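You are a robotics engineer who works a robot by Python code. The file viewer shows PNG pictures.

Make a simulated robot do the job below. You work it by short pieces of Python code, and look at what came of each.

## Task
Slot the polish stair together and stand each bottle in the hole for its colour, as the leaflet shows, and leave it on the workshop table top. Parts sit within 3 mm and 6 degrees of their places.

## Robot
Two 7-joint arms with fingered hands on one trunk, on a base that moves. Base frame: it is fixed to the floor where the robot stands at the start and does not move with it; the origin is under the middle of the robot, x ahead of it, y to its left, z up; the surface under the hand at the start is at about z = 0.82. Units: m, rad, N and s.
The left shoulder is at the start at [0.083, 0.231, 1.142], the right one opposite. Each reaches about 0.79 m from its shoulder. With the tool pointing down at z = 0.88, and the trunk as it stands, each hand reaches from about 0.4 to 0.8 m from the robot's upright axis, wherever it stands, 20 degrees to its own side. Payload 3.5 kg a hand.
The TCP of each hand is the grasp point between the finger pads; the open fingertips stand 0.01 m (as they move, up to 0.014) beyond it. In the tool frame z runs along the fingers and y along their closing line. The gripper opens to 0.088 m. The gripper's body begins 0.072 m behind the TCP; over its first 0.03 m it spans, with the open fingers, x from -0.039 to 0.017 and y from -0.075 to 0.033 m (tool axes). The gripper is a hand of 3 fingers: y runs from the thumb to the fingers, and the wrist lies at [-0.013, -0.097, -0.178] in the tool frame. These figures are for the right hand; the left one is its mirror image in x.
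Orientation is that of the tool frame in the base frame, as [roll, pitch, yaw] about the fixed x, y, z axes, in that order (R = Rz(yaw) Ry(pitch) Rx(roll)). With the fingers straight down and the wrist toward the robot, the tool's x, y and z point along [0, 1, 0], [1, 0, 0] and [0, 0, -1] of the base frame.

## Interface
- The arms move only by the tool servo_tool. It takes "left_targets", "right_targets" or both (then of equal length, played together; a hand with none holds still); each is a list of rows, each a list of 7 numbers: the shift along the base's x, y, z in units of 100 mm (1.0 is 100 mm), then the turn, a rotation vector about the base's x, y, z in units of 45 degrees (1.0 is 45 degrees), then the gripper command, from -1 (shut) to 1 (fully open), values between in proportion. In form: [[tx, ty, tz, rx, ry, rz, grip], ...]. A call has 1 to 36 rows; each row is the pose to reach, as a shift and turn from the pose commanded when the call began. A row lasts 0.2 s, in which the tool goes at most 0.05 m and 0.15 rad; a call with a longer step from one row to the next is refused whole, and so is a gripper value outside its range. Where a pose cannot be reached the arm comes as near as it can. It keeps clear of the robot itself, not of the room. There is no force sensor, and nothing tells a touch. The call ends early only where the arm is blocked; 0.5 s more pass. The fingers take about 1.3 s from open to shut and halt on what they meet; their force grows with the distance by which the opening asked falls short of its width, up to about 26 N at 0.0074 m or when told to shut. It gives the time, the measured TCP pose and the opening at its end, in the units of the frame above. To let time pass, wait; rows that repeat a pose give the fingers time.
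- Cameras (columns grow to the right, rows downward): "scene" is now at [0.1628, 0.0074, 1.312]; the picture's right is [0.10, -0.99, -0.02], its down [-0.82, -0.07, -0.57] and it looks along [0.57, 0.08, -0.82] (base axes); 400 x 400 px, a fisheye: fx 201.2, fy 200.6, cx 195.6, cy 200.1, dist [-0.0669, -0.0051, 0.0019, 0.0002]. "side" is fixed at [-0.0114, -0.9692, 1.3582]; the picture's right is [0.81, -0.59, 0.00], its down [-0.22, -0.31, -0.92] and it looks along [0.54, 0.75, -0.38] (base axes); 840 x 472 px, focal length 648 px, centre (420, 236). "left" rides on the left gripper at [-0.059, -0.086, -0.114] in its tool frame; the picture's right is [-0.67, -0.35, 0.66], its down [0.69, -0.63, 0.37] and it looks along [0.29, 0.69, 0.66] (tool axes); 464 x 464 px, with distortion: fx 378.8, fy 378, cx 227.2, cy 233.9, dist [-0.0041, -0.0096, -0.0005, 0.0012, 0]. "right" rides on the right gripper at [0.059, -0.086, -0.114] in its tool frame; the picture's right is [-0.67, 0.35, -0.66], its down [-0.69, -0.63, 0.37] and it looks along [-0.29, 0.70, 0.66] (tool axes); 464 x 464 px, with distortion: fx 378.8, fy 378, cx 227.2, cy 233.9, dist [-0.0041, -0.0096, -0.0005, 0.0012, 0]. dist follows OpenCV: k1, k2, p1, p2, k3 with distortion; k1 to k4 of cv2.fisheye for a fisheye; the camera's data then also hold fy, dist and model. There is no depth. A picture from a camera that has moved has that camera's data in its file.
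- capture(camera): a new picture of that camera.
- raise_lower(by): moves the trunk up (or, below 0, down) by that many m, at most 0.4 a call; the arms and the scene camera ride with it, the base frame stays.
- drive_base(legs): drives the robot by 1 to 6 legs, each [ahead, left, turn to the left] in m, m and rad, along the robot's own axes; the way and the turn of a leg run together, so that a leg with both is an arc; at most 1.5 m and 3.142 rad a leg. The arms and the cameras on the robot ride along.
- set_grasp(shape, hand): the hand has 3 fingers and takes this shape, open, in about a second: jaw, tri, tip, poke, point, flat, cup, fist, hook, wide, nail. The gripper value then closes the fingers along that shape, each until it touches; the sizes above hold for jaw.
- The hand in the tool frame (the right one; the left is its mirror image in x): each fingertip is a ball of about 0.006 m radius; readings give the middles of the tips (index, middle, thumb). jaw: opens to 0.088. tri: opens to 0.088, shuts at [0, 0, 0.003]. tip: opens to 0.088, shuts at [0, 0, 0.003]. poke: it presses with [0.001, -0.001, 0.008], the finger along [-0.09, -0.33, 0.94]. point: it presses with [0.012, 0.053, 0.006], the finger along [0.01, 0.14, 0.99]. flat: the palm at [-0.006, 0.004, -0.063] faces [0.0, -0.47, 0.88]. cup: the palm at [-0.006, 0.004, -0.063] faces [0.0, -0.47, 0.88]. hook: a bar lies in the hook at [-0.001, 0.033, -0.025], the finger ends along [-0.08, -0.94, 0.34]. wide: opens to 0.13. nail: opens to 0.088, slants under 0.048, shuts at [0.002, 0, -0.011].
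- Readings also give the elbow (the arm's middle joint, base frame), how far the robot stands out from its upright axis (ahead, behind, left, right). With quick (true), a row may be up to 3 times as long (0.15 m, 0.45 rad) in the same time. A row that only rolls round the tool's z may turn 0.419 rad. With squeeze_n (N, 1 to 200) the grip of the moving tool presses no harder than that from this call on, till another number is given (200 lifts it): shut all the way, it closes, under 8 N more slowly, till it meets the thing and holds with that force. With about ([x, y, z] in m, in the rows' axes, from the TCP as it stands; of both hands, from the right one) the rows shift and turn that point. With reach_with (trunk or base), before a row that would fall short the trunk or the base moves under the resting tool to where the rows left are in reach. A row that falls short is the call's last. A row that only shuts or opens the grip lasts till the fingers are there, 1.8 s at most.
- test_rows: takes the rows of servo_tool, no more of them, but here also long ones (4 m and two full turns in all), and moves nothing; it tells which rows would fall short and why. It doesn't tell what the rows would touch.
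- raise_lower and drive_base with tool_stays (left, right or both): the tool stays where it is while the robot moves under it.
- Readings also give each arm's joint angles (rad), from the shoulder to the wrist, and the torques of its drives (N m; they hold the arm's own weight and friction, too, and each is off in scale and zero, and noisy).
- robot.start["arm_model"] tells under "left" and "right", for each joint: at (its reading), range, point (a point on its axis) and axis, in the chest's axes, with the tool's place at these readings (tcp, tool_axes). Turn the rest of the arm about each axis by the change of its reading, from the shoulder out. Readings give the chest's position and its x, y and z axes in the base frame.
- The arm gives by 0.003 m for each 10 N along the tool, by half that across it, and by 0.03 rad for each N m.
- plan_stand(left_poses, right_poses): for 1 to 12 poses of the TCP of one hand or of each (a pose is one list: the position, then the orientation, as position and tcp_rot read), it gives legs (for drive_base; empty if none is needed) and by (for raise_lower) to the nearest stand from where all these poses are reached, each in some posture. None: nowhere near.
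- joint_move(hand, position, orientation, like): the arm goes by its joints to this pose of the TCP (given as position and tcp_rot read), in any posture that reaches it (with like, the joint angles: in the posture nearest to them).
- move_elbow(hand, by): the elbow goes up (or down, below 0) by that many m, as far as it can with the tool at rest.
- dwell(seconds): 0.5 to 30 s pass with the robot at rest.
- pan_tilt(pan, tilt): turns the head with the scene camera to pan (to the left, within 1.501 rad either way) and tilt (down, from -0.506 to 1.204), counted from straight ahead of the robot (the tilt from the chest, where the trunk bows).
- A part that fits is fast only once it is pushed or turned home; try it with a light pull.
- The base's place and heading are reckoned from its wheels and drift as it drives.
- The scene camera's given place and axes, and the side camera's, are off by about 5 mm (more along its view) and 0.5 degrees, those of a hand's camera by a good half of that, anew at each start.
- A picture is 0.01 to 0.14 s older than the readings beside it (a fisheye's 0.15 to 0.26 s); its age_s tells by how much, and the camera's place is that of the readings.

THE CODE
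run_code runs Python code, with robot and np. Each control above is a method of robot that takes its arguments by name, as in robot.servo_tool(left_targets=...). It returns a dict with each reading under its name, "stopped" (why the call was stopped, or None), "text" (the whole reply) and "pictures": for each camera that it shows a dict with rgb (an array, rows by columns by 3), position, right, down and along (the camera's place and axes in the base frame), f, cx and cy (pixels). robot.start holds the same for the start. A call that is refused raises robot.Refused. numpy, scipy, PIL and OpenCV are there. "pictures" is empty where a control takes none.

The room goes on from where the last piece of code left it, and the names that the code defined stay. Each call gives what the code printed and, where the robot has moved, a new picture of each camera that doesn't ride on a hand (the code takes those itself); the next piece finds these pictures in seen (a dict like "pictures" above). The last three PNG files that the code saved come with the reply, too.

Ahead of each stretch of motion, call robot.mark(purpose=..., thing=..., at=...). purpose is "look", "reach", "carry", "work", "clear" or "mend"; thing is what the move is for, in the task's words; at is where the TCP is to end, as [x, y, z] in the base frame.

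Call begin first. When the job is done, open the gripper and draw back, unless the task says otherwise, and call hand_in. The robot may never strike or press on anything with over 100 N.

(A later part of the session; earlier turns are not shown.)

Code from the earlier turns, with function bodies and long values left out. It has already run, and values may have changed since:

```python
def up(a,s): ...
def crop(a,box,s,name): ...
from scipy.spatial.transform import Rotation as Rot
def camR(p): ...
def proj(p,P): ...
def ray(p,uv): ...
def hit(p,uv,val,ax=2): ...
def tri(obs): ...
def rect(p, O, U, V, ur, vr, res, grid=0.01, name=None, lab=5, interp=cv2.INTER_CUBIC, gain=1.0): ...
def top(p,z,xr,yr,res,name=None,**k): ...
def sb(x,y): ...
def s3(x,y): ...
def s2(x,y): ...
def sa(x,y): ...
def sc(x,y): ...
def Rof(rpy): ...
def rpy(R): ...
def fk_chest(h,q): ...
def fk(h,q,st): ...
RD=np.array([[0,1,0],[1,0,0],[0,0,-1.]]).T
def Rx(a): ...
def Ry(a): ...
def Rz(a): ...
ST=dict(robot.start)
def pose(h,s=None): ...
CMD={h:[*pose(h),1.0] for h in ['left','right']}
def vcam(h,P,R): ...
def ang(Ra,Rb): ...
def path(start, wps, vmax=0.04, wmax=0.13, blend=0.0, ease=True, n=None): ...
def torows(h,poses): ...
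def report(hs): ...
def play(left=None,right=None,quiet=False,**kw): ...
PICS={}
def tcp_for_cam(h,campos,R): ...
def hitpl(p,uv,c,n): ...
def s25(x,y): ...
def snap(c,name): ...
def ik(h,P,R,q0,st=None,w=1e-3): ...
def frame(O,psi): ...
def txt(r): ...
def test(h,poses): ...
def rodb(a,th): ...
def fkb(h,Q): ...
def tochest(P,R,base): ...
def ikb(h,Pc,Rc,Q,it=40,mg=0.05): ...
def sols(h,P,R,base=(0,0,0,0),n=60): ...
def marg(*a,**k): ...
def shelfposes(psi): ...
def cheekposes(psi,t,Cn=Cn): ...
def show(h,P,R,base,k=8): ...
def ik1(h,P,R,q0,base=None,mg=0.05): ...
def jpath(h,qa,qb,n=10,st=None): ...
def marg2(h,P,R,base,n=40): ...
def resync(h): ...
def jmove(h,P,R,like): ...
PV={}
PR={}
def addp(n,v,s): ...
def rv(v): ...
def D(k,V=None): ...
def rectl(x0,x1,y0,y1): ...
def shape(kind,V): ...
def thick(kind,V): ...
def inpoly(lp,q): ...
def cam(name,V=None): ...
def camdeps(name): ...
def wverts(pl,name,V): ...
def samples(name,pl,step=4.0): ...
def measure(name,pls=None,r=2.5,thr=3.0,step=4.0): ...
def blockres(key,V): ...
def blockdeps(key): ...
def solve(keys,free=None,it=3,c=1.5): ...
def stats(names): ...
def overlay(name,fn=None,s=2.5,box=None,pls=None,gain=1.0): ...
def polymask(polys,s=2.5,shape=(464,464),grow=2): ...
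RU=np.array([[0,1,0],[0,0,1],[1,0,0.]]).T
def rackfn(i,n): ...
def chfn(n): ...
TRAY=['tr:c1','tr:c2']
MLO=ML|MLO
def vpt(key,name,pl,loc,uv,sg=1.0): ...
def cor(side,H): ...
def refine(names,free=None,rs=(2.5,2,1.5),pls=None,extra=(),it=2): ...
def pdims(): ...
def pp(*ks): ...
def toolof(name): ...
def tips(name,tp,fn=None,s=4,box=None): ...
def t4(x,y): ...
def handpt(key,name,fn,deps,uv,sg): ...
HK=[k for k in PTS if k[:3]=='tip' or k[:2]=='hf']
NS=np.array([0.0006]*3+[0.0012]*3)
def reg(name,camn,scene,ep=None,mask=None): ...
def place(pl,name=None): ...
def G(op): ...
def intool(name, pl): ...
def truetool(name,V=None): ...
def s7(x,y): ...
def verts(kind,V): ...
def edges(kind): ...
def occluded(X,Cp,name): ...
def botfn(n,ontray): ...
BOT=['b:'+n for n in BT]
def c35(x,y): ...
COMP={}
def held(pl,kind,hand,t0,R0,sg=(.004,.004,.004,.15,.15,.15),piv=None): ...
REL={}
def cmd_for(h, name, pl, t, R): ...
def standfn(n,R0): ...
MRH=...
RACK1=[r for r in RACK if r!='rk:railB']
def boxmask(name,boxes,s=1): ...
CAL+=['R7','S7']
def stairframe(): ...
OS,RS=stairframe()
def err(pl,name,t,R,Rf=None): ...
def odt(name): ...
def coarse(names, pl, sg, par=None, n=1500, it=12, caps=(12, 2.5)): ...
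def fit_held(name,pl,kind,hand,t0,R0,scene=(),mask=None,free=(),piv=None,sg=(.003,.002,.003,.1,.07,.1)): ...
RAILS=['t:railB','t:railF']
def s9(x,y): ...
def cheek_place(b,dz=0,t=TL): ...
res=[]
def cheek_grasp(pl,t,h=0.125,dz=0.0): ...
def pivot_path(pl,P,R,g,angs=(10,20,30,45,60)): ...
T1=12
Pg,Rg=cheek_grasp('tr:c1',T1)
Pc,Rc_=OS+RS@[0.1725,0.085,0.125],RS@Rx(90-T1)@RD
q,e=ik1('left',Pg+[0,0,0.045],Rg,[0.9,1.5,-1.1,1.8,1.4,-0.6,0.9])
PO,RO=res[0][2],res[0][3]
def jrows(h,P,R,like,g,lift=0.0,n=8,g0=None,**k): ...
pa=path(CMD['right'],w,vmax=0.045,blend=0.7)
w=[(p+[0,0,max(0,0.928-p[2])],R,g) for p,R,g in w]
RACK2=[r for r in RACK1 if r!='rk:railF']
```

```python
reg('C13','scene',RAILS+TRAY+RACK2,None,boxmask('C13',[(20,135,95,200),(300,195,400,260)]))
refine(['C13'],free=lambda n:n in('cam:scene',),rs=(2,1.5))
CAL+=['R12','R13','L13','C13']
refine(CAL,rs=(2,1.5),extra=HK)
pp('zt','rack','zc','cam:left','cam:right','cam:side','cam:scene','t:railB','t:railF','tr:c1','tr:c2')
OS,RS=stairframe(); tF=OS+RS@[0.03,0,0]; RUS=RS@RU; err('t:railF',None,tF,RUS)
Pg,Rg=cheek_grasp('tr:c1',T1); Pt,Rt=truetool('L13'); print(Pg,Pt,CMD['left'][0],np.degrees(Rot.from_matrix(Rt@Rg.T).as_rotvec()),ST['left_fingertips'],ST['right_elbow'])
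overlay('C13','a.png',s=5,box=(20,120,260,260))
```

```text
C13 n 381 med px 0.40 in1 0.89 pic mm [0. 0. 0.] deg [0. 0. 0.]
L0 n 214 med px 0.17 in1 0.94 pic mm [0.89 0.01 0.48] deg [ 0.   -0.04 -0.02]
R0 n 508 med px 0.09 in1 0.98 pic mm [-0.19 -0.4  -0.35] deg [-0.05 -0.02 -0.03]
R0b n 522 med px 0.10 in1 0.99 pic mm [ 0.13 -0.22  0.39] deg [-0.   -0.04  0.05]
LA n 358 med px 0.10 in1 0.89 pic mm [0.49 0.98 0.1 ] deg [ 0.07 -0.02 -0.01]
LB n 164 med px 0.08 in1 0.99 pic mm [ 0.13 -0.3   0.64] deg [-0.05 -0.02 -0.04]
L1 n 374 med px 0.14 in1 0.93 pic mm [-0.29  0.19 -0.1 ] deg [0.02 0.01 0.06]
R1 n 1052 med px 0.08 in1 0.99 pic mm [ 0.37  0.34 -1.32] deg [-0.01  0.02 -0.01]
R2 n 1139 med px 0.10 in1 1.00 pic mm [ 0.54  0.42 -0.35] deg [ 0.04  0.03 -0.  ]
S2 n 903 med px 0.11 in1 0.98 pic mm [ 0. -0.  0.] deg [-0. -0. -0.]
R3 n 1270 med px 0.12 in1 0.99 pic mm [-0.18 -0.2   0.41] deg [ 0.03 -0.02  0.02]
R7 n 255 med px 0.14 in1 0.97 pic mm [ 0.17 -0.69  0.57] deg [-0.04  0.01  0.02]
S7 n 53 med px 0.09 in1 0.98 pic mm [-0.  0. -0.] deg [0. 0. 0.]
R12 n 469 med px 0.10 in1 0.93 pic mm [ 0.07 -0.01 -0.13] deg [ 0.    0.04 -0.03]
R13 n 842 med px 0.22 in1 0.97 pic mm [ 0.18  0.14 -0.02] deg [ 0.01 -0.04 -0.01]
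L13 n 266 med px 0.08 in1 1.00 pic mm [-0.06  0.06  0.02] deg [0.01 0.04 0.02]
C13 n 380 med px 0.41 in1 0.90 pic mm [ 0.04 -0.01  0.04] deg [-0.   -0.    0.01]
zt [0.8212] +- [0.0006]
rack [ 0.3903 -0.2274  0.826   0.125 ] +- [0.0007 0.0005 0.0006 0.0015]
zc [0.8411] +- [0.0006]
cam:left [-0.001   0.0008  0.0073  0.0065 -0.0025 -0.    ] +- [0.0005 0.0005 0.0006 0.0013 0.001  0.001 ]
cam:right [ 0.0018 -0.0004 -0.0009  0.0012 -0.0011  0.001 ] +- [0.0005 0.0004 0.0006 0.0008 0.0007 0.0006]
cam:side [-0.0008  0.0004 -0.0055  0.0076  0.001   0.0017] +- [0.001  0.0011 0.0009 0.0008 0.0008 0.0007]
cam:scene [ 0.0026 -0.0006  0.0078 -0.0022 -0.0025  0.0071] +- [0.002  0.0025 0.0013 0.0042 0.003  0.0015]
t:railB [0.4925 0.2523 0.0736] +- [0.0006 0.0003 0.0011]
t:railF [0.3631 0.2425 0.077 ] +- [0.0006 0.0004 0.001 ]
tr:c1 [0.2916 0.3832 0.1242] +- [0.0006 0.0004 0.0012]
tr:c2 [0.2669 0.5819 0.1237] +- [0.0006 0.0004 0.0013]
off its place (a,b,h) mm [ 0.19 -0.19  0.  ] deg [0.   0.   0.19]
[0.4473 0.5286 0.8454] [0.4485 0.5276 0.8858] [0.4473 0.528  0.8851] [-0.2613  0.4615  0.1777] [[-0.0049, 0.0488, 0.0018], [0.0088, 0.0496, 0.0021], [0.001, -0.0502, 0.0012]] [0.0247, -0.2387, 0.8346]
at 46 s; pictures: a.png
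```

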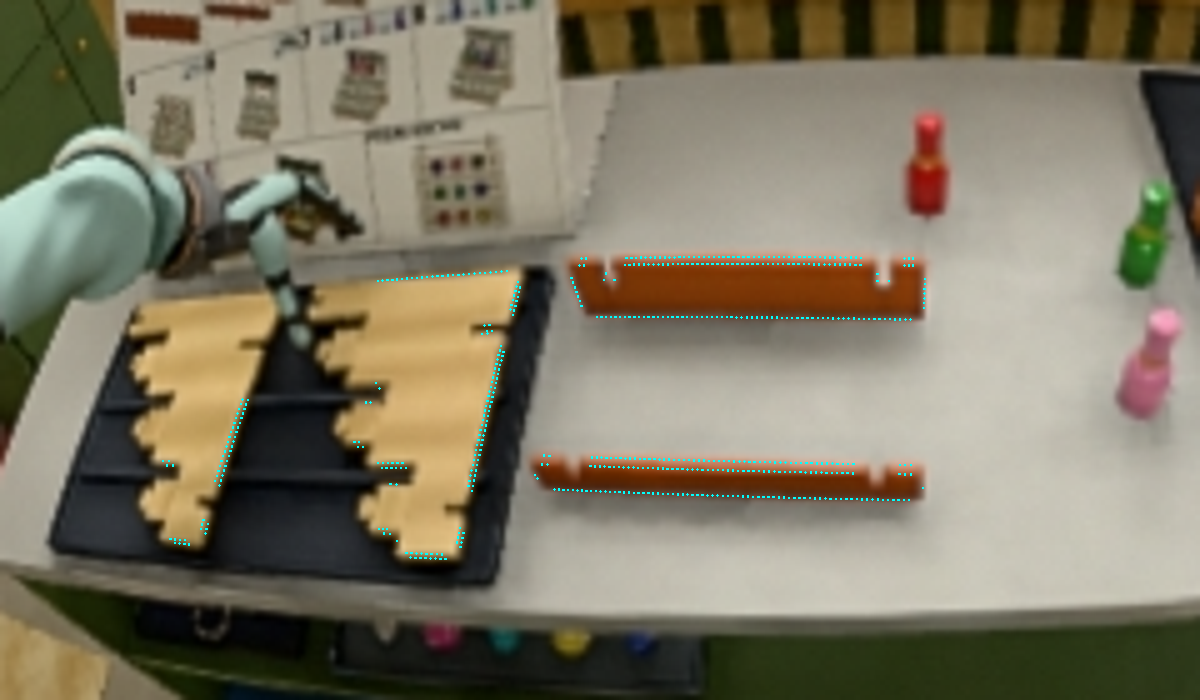

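```python
def cheek_grasp(pl,t,h=0.125,dz=-0.0008):
    ct,cR=place(pl); R=cR@Ry(-1.8)@Rx(-t)@RD
    mid=R@[0.0088,0.043,0.0023]
    return ct+cR@[0.1725,h,0]+[0,0,-mid[2]+dz],R
Pg,Rg=cheek_grasp('tr:c1',T1)
for tp in [(-0.005,0.0425,0.002),(0.0088,0.043,0.0023),(0.001,-0.0435,0.0015)]: print(((Pg+Rg@tp-place('tr:c1')[0])@place('tr:c1')[1]*1e3).round(1))
def corr(h,name,P,R):
    Pt,Rt=truetool(name); P0,R0_,_=CMD[h]; return P+(P0-Pt),R0_@Rt.T@R
Pq,Rq=corr('left','L13',Pg,Rg); Pq=Pq+[0,0,-0.0005]
robot.mark(purpose='reach',thing='left side cheek',at=Pg.tolist())
play(left=path(CMD['left'],[(Pq+[0,0,0.01],Rq,1,0.014),(Pq,Rq,1,0.006)],wmax=0.03))
print(ST['left_fingertips'])
snap('left','L14'); reg('L14','left',TRAY,None,MLO); refine(['L14'],free=lambda n:n=='pic:L14',rs=(3,2,1.5))
Pt,Rt=truetool('L14'); ct,cR=place('tr:c1')
for tp in ST['left_fingertips']: print(((Pt+Rt@tp-ct)@cR*1e3).round(1))
overlay('L14','a.png',s=2)
```

```text
[215.  119.7   2.3]
[215.6 133.1  -0.8]
[129.1 125.7  -1.1]
left pos [0.4447 0.527  0.8444] err mm [-1.5 -2.1  2.5] rot err deg [-0.12  0.45 -0.16] open 0.0881 q [0.806, 1.639, -1.035, 1.822, 1.293, -0.548, 1.054]
t 48.0
[[-0.0049, 0.0488, 0.0018], [0.0088, 0.0496, 0.0021], [0.001, -0.0502, 0.0012]]
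L14 n 243 med px 0.46 in1 0.90 pic mm [-0.03 -0.53 -0.22] deg [-0.2  -0.15 -0.17]
[220.3 117.9   4.6]
[221.3 131.2   1.6]
[121.4 124.8   1. ]
at 48 s; pictures: scene, side, a.png
```

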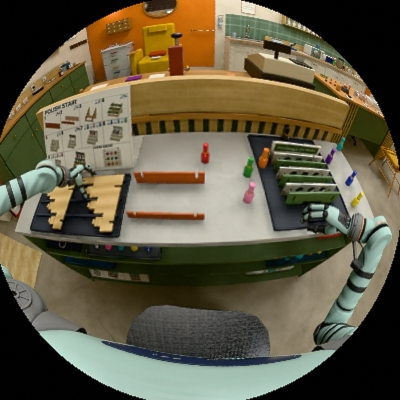

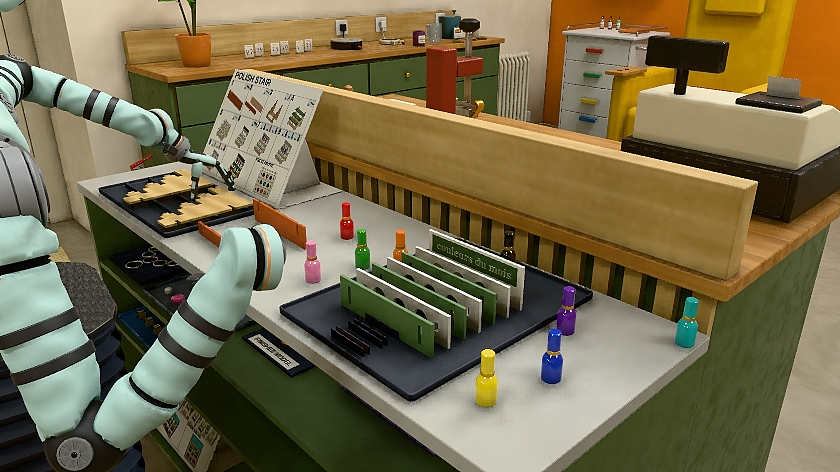

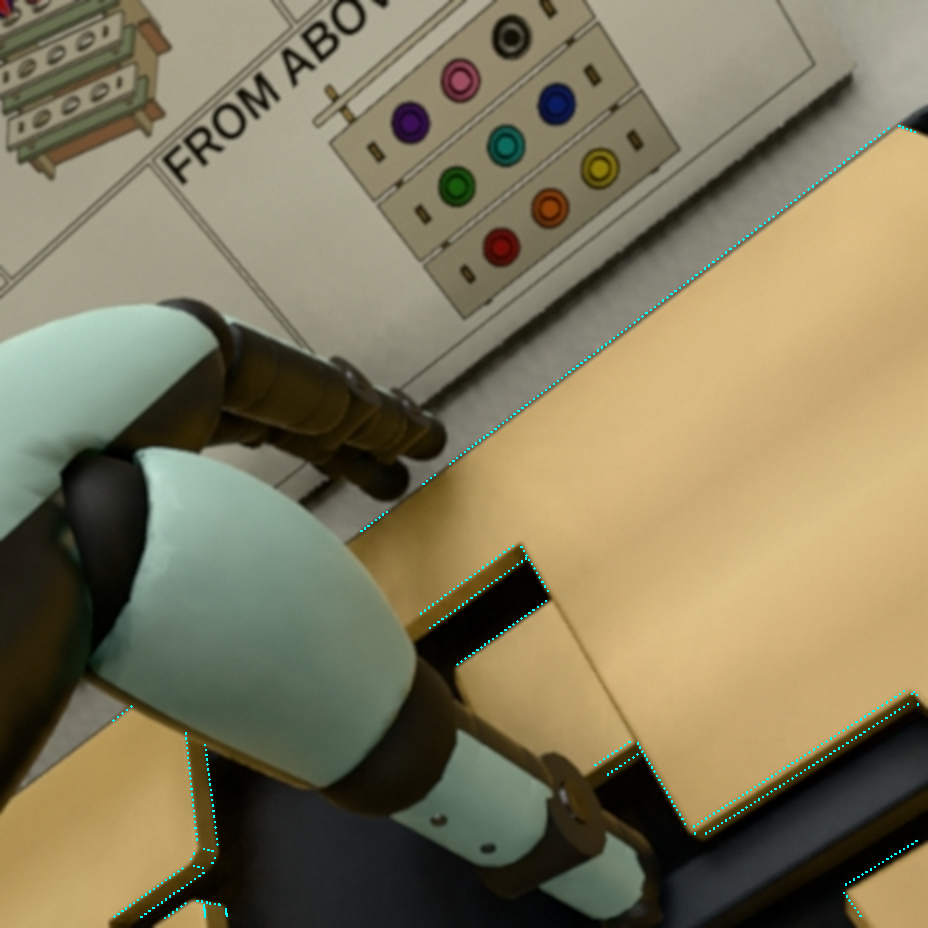

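```python
print(PICS['L13']['st']['left_joint torques'],ST['left_joint torques'])
snap('left','L15'); reg('L15','left',TRAY,None,MLO); print(PICS['L15']['position']-PICS['L14']['position'])
print(np.abs(PICS['L15']['rgb'].astype(float)-PICS['L14']['rgb']).mean())
PR['pic:L15']=(np.zeros(6),NS*4); coarse('L15','tr:c1',[.001]*3+[.002]*3,par='pic:L15') if False else None
refine(['L15'],free=lambda n:n=='pic:L15',rs=(4,3,2,1.5))
Pt,Rt=truetool('L15'); print(Pt,toolof('L15')[0],CMD['left'][0])
for tp in ST['left_fingertips']: print(((Pt+Rt@tp-ct)@cR*1e3).round(1))
overlay('L15','a.png',s=2.5,gain=1.5)
```

```text
[8.18, 8.54, 5.67, -0.19, -0.16, 0.34, 0.23] [6.07, 7.46, 2.84, 0.68, -0.11, -0.21, 0.07]
[0. 0. 0.]
0.8406643257035276
L15 n 301 med px 0.27 in1 0.97 pic mm [-0.31 -0.58  0.25] deg [-0.21 -0.11  0.09]
[0.447  0.5273 0.8449] [0.446  0.5279 0.8445] [0.4462 0.5291 0.8419]
[220.8 118.3   4.6]
[221.8 131.6   1.5]
[121.9 124.8   0.8]
at 48 s; pictures: a.png
```

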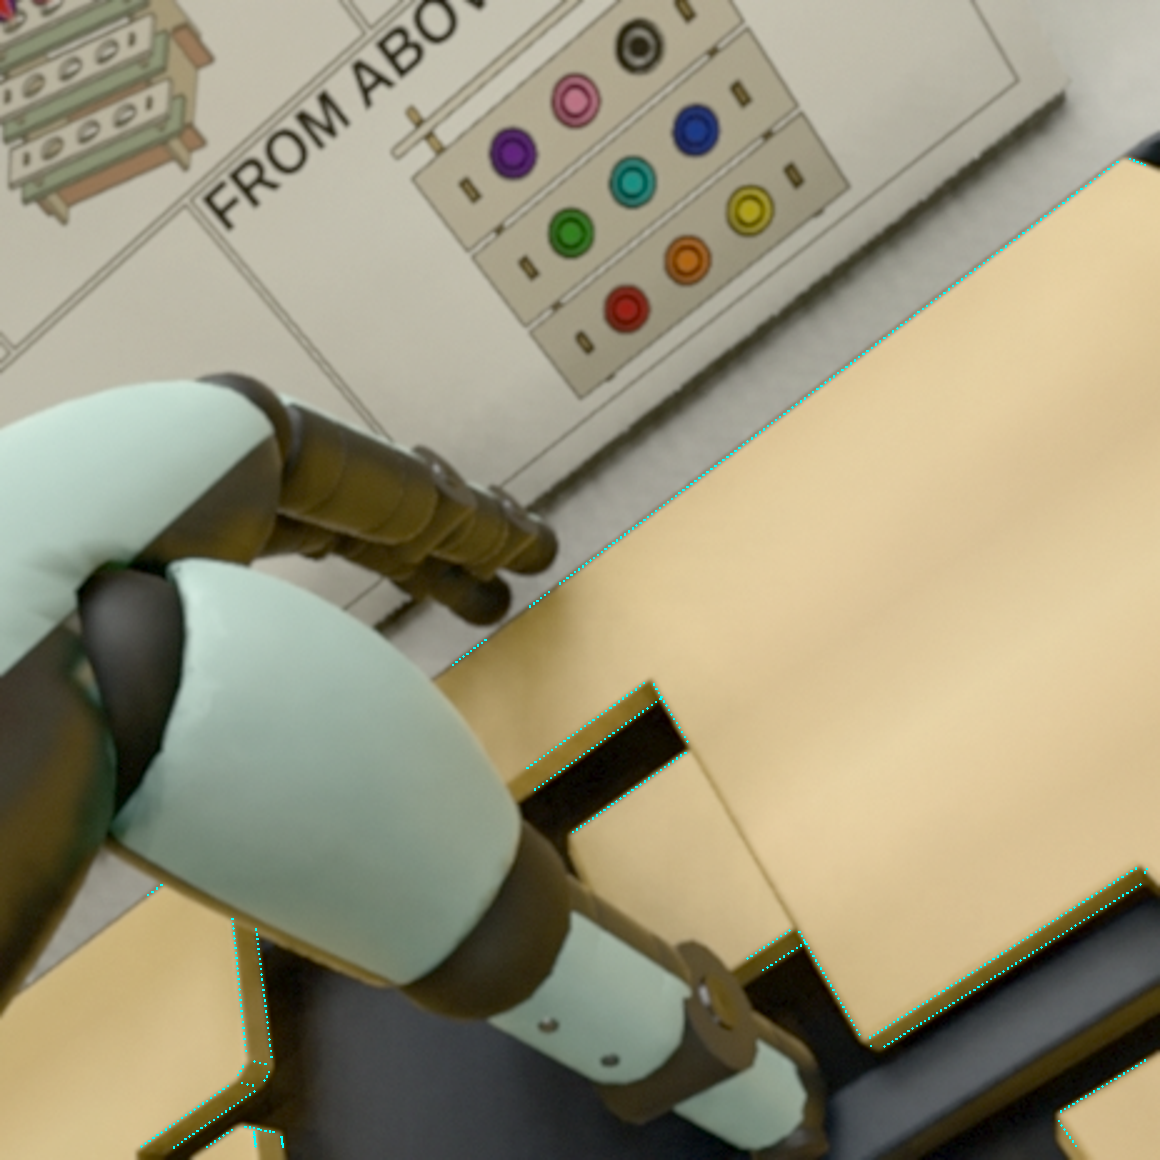

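```python
def jt(h,p,F,st=None):
    st=st or ST; _,_,pts,axs=fk(h,st[h+'_joint angles'],st); return -np.array([a@np.cross(p-o,F) for a,o in zip(axs,pts)])
dt=np.array(ST['left_joint torques'])-PICS['L13']['st']['left_joint torques']; print(dt)
for n,tp in zip(['index','middle','thumb'],ST['left_fingertips']): print(n,jt('left',Pt+Rt@tp,[0,0,6.]).round(2))
print(np.array(ST['left_joint angles'])-PICS['L13']['st']['left_joint angles'])
snap('right','R15'); snap('side','S15')
crop(PICS['R15']['rgb'],(20,0,160,150),7,'a.png'); crop(PICS['S15']['rgb'],(160,140,270,230),9,'b.png')
```

```text
[-2.11 -1.08 -2.83  0.87  0.05 -0.55 -0.16]
index [-2.82 -1.47 -2.67  0.15  0.17 -0.7  -0.06]
middle [-2.81 -1.53 -2.65  0.18  0.23 -0.63 -0.01]
thumb [-2.26 -1.31 -2.1   0.03 -0.08 -0.42 -0.14]
[-0.089 -0.057 -0.01  -0.016 -0.232  0.117  0.091]
at 48 s; pictures: a.png, b.png
```

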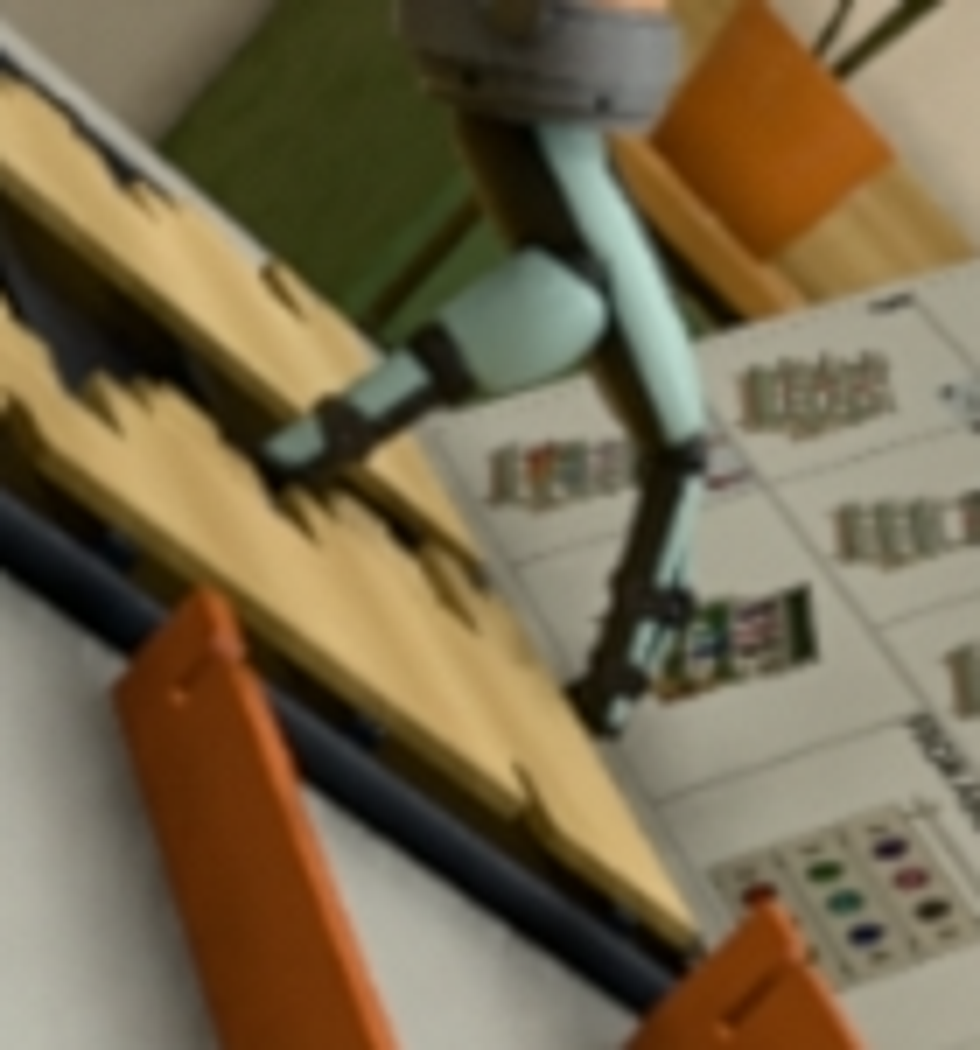

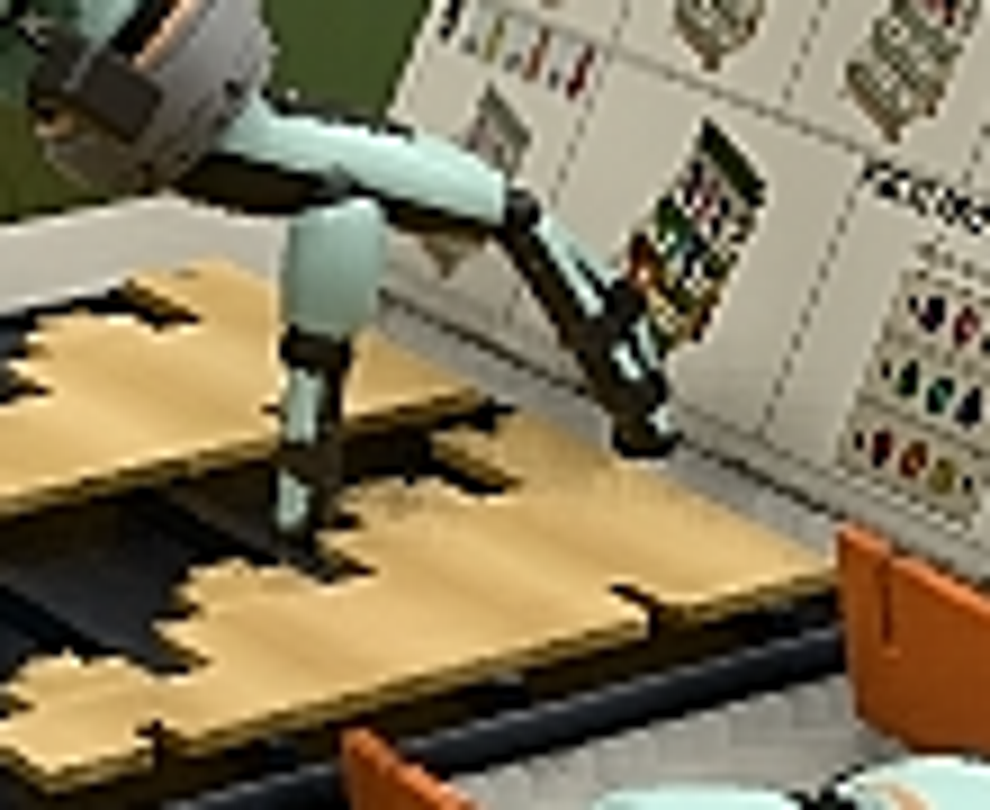

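```python
P0,R0_,_=CMD['left']
play(left=[(P0+[0,0,-0.0005],R0_,G(0.080)),(P0+[0,0,-0.0015],R0_,G(0.080))])
print(ST['left_fingertips'],ST['left_joint torques'])
MLG=MLO|np.roll(MLO,(-10,-8),(0,1))|np.roll(MLO,(8,6),(0,1))
snap('left','L16'); reg('L16','left',TRAY,None,MLG); PR['pic:L16']=(np.zeros(6),NS*3); PV['pic:L16'][:]=PV['pic:L15']
refine(['L16'],free=lambda n:n=='pic:L16',rs=(4,3,2,1.5))
Pt,Rt=truetool('L16')
for tp in ST['left_fingertips']: print(((Pt+Rt@tp-ct)@cR*1e3).round(1))
overlay('L16','a.png',s=2,gain=1.5)
```

```text
left pos [0.4461 0.5268 0.843 ] err mm [-0.1 -2.3  2.6] rot err deg [ 0.19 -0.3  -0.05] open 0.0787 q [0.798, 1.634, -1.031, 1.82, 1.258, -0.538, 1.073]
t 49.1
[[-0.0053, 0.0438, 0.004], [0.0088, 0.043, 0.0032], [-0.0001, -0.0437, 0.0033]] [6.08, 8.49, 3.15, 0.03, -0.05, -0.12, 0.18]
L16 n 282 med px 0.27 in1 0.99 pic mm [-0.49  1.11  1.12] deg [-0.59 -0.04 -0.22]
[216.6 118.    2. ]
[216.  131.9  -0.2]
[129.3 124.2  -2.9]
at 49 s; pictures: scene, side, a.png
```

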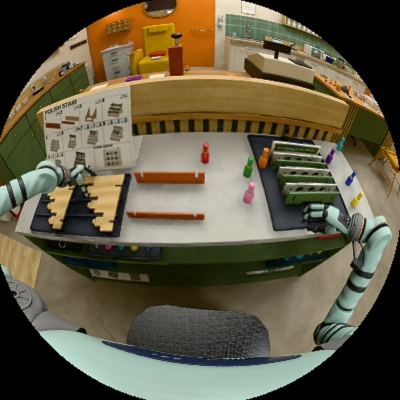

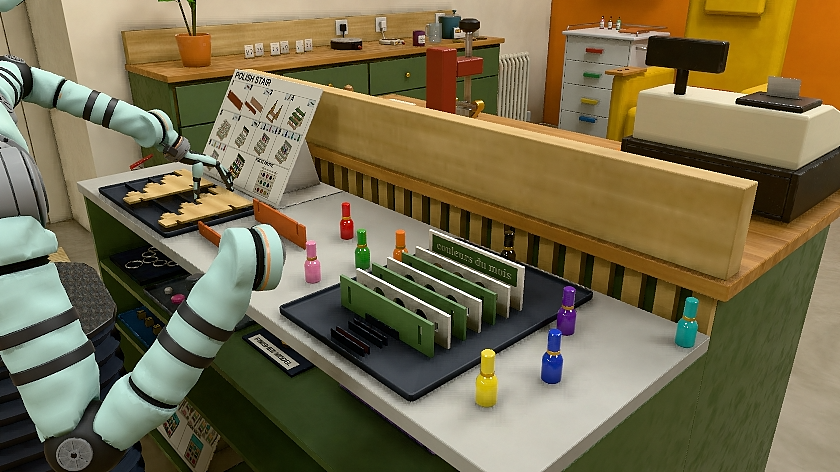

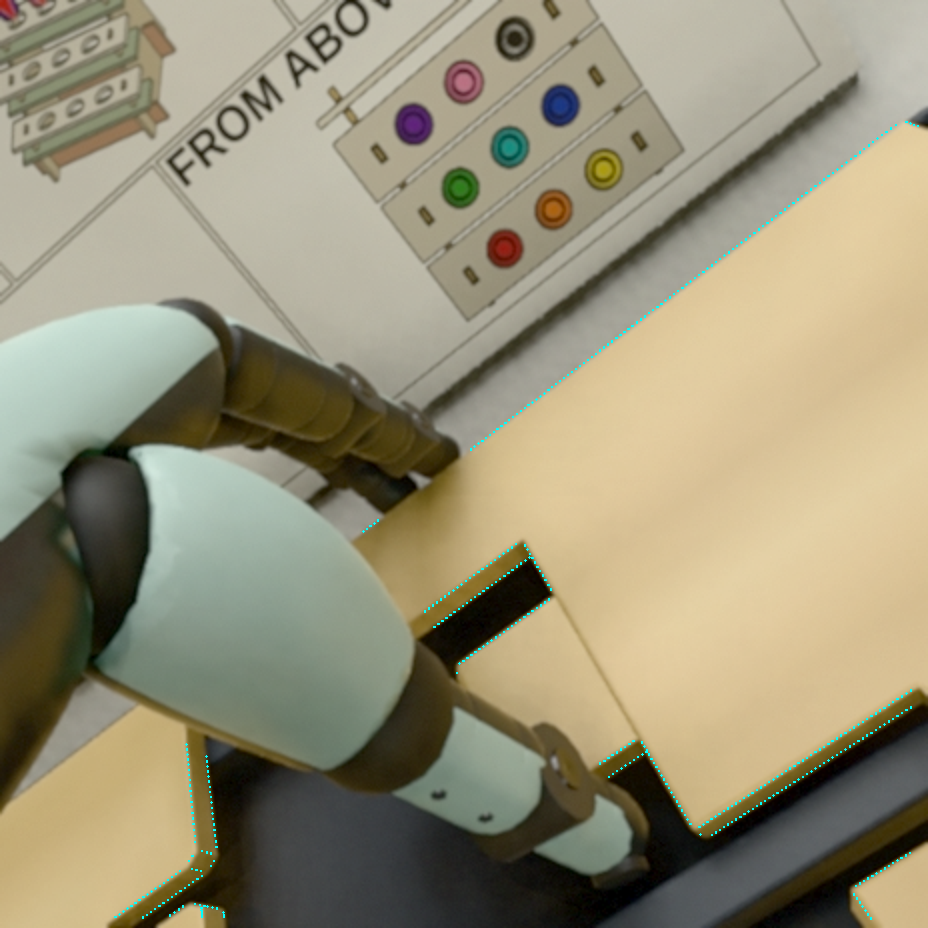

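```python
P0,R0_,_=CMD['left']
play(left=[(P0+[0,0,0.0005],R0_,-1)],squeeze_n=16); print(ST['left_fingertips'])
snap('left','L17')
t0=Rt.T@(ct-Pt); R0c=Rt.T@cR
MLG=MLG|np.roll(MLO,(-14,-10),(0,1))
fit_held('L17','h:c17','cheek','left',t0,R0c,[],MLG,sg=(.002,.002,.002,.03,.03,.02))
def tips_on(pl):
    t_,R_=REL[pl](PV)
    print('tips in part frame',[((np.array(tp)-t_)@R_*1e3).round(1).tolist() for tp in ST['left_fingertips']])
tips_on('h:c17'); overlay('L17','a.png',s=2,gain=1.5)
```

```text
left pos [0.4464 0.527  0.8427] err mm [ 0.2 -2.1  1.8] rot err deg [ 0.19 -0.3  -0.05] open 0.0746 q [0.796, 1.637, -1.03, 1.822, 1.255, -0.534, 1.075]
t 50.0
[[-0.0051, 0.0422, 0.004], [0.0082, 0.043, 0.0025], [0.0002, -0.0401, 0.0026]]
coarse 0.08
L17 n 220 med px 0.12 in1 1.00 pic mm [0. 0. 0.] deg [0. 0. 0.]
h:c17 mm [-0.15  1.23 -0.55] deg [0.18 0.24 0.44]
tips in part frame [[213.8, 118.6, 1.3], [214.7, 131.9, 0.0], [131.6, 124.3, -2.8]]
at 50 s; pictures: scene, side, a.png
```

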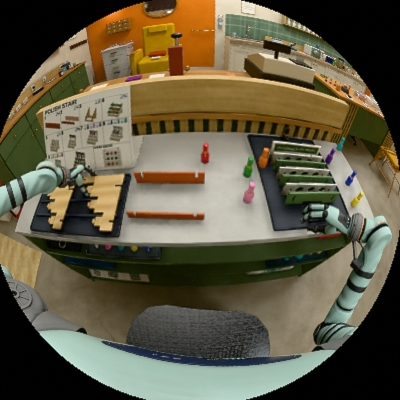

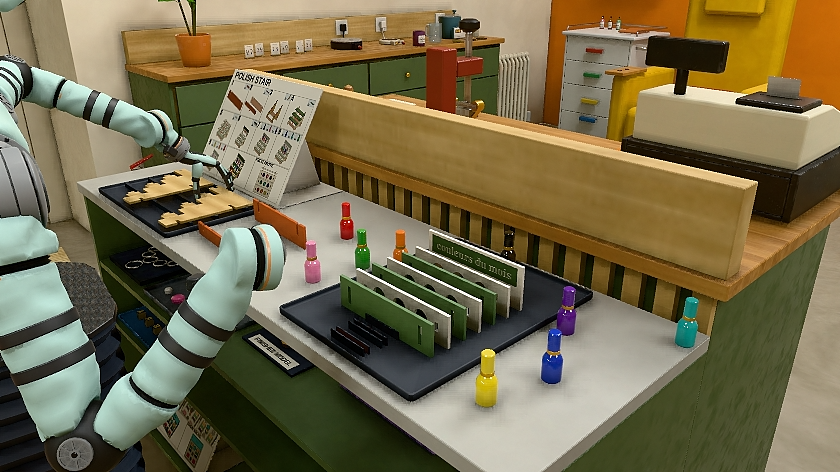

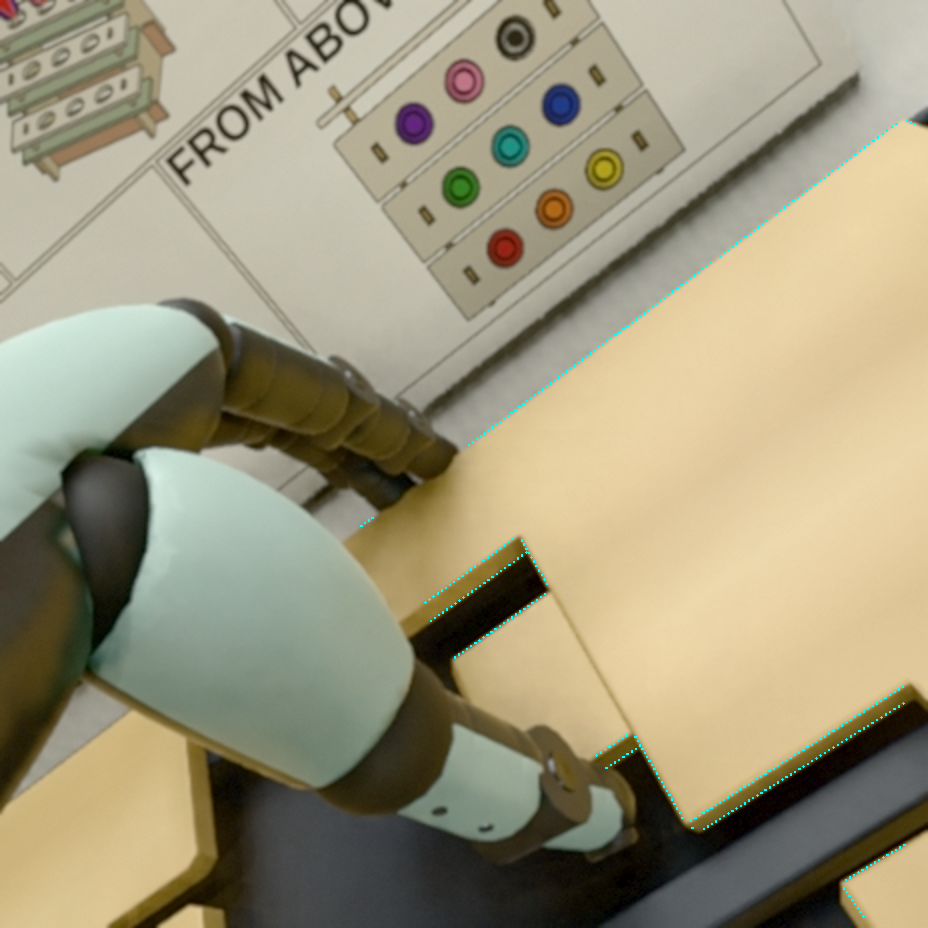

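```python
P0,R0_,_=CMD['left']
w=pivot_path('tr:c1',P0,R0_,-1,angs=(5,10,20,30,40,50,60,68))
robot.mark(purpose='carry',thing='left side cheek',at=(OS+RS@[0.1725,0.085,0.125]).tolist())
play(left=path(CMD['left'],w,wmax=0.11)); print(ST['left_fingertips'])
snap('left','L18'); snap('right','R18')
fit_held('L18','h:c18','cheek','left',*REL['h:c17'](PV),[],MLG,sg=(.002,.002,.003,.05,.1,.05))
tips_on('h:c18'); overlay('L18','a.png',s=2,gain=1.3); up(PICS['R18']['rgb'],2).save('b.png')
```

```text
left pos [0.4572 0.4488 0.9693] err mm [ 1.   0.3 -1.2] rot err deg [ 0.07 -0.09  0.1 ] open 0.0744 q [1.431, 1.14, -1.304, 2.021, 1.581, -2.601, 1.864]
t 53.6
[[-0.0047, 0.0368, 0.0055], [0.0094, 0.0439, 0.0031], [-0.0003, -0.0379, 0.0037]]
coarse 0.3
L18 n 228 med px 0.28 in1 0.95 pic mm [0. 0. 0.] deg [0. 0. 0.]
h:c18 mm [0.46 2.65 4.36] deg [ 1.66 22.21 -0.21]
tips in part frame [[205.4, 119.8, 6.6], [212.9, 132.8, 1.3], [131.0, 124.1, -0.4]]
at 54 s; pictures: scene, side, a.png, b.png
```

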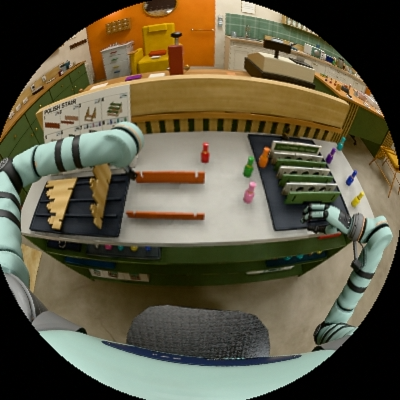

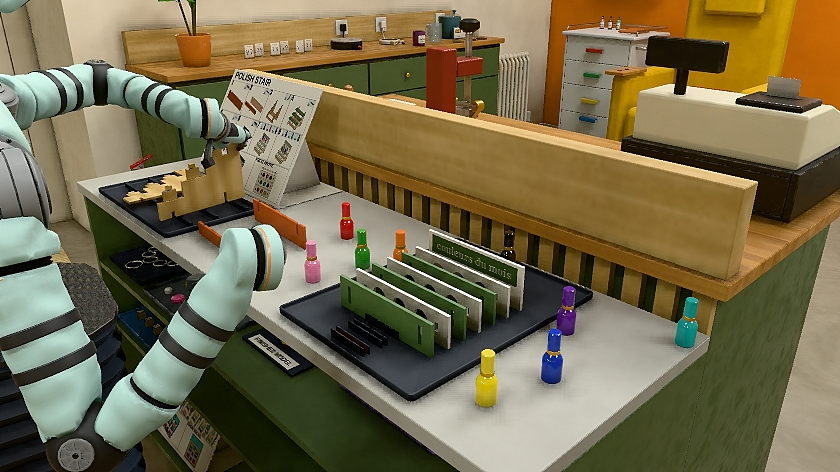

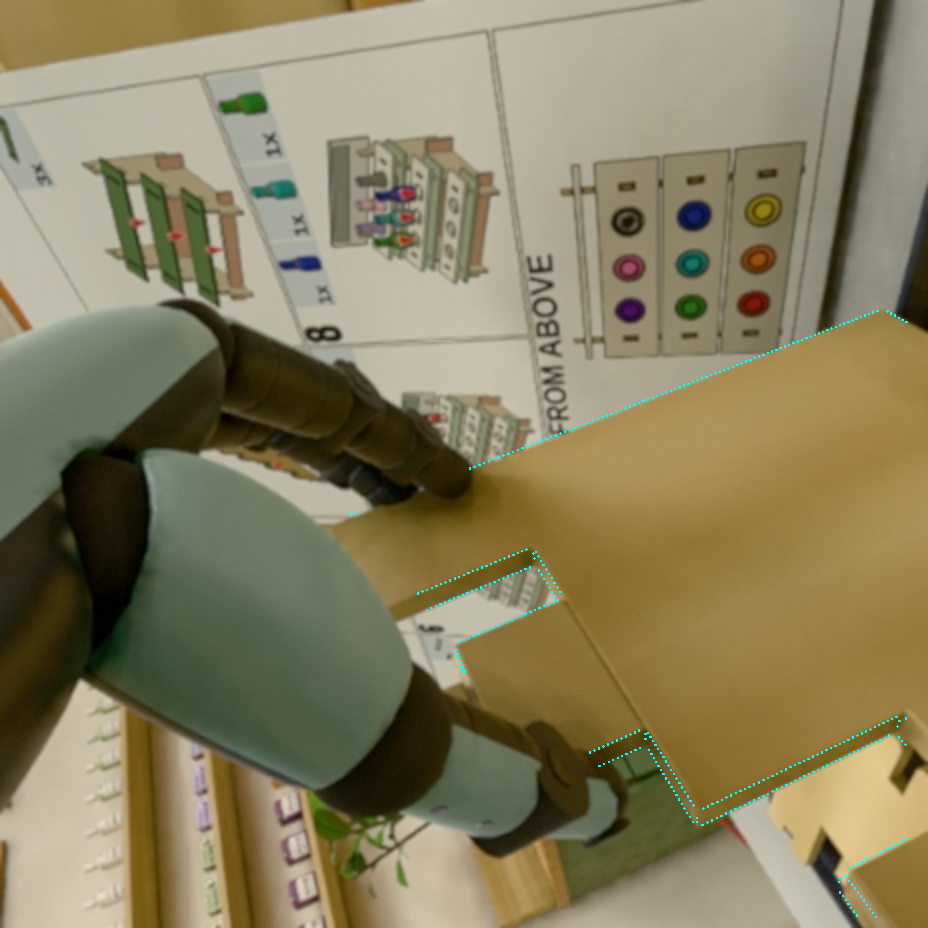

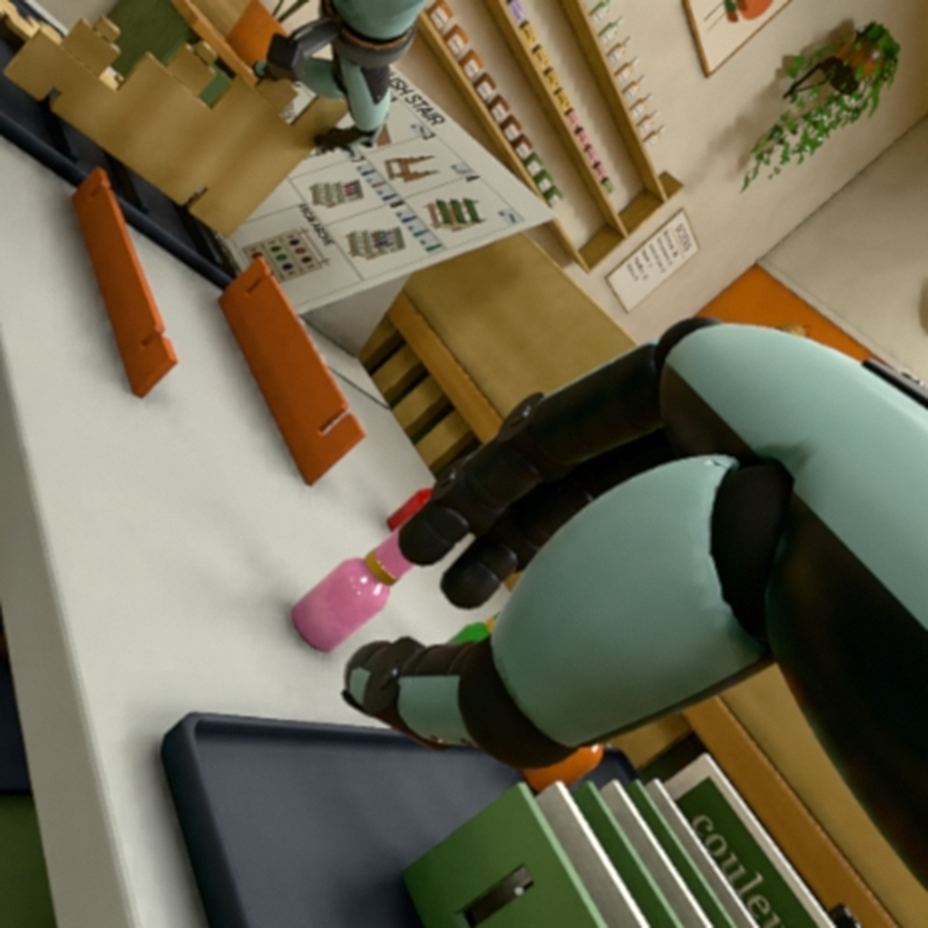

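```python
MLG2=polymask([[(0,350),(110,305),(185,295),(235,320),(350,355),(440,420),(478,470),(470,502),(410,505),(375,510),(330,525),(392,605),(420,655),(460,690),(520,722),(570,722),(635,780),(632,835),(590,852),(490,862),(400,818),(330,805),(90,675),(0,825)]],s=2,grow=2)
reg('L18','left',['h:c18'],None,MLG2)
MR_obs=MRH|polymask([[(265,30),(300,0),(430,0),(400,150),(310,155),(300,95),(265,85)]],s=2)
reg('R18','right',['h:c18']+RAILS+['tr:c2']+BOT+RACK2,None,MR_obs); COMP['R18']={'left':'L18'}; PV['pic:R18'][:]=PV['pic:R13']
refine(['L18'],free=lambda n:n=='h:c18',rs=(3,2,1.5))
refine(['L18','R18'],free=lambda n:n in('h:c18','pic:L18','pic:R18'),rs=(3,2,1.5))
tips_on('h:c18'); RCH=np.array([[1,0,0],[0,0,1],[0,-1,0.]]).T
def tC(b,dz=0): return OS+RS@[0,b,dz]
err('h:c18','L18',tC(0.085),RS@RCH)
overlay('L18','a.png',s=2,gain=1.3); overlay('R18','b.png',s=5,box=(0,0,230,230))
print(ST['left_joint torques'])
```

```text
L18 n 234 med px 0.26 in1 0.96 pic mm [0. 0. 0.] deg [0. 0. 0.]
L18 n 231 med px 0.26 in1 0.96 pic mm [-0.12  0.01  0.22] deg [-0.01 -0.02 -0.04]
R18 n 824 med px 0.23 in1 0.95 pic mm [-0.12  1.15  0.52] deg [-0.06 -0.03 -0.1 ]
tips in part frame [[206.1, 119.2, 6.2], [213.7, 132.3, 0.9], [131.8, 123.8, -2.0]]
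off its place (a,b,h) mm [-27.32 100.18  20.89] deg [ 0.46 -0.63  6.33]
[13.05, 4.8, 5.71, 0.66, -0.55, -0.45, 0.11]
at 54 s; pictures: a.png, b.png
```

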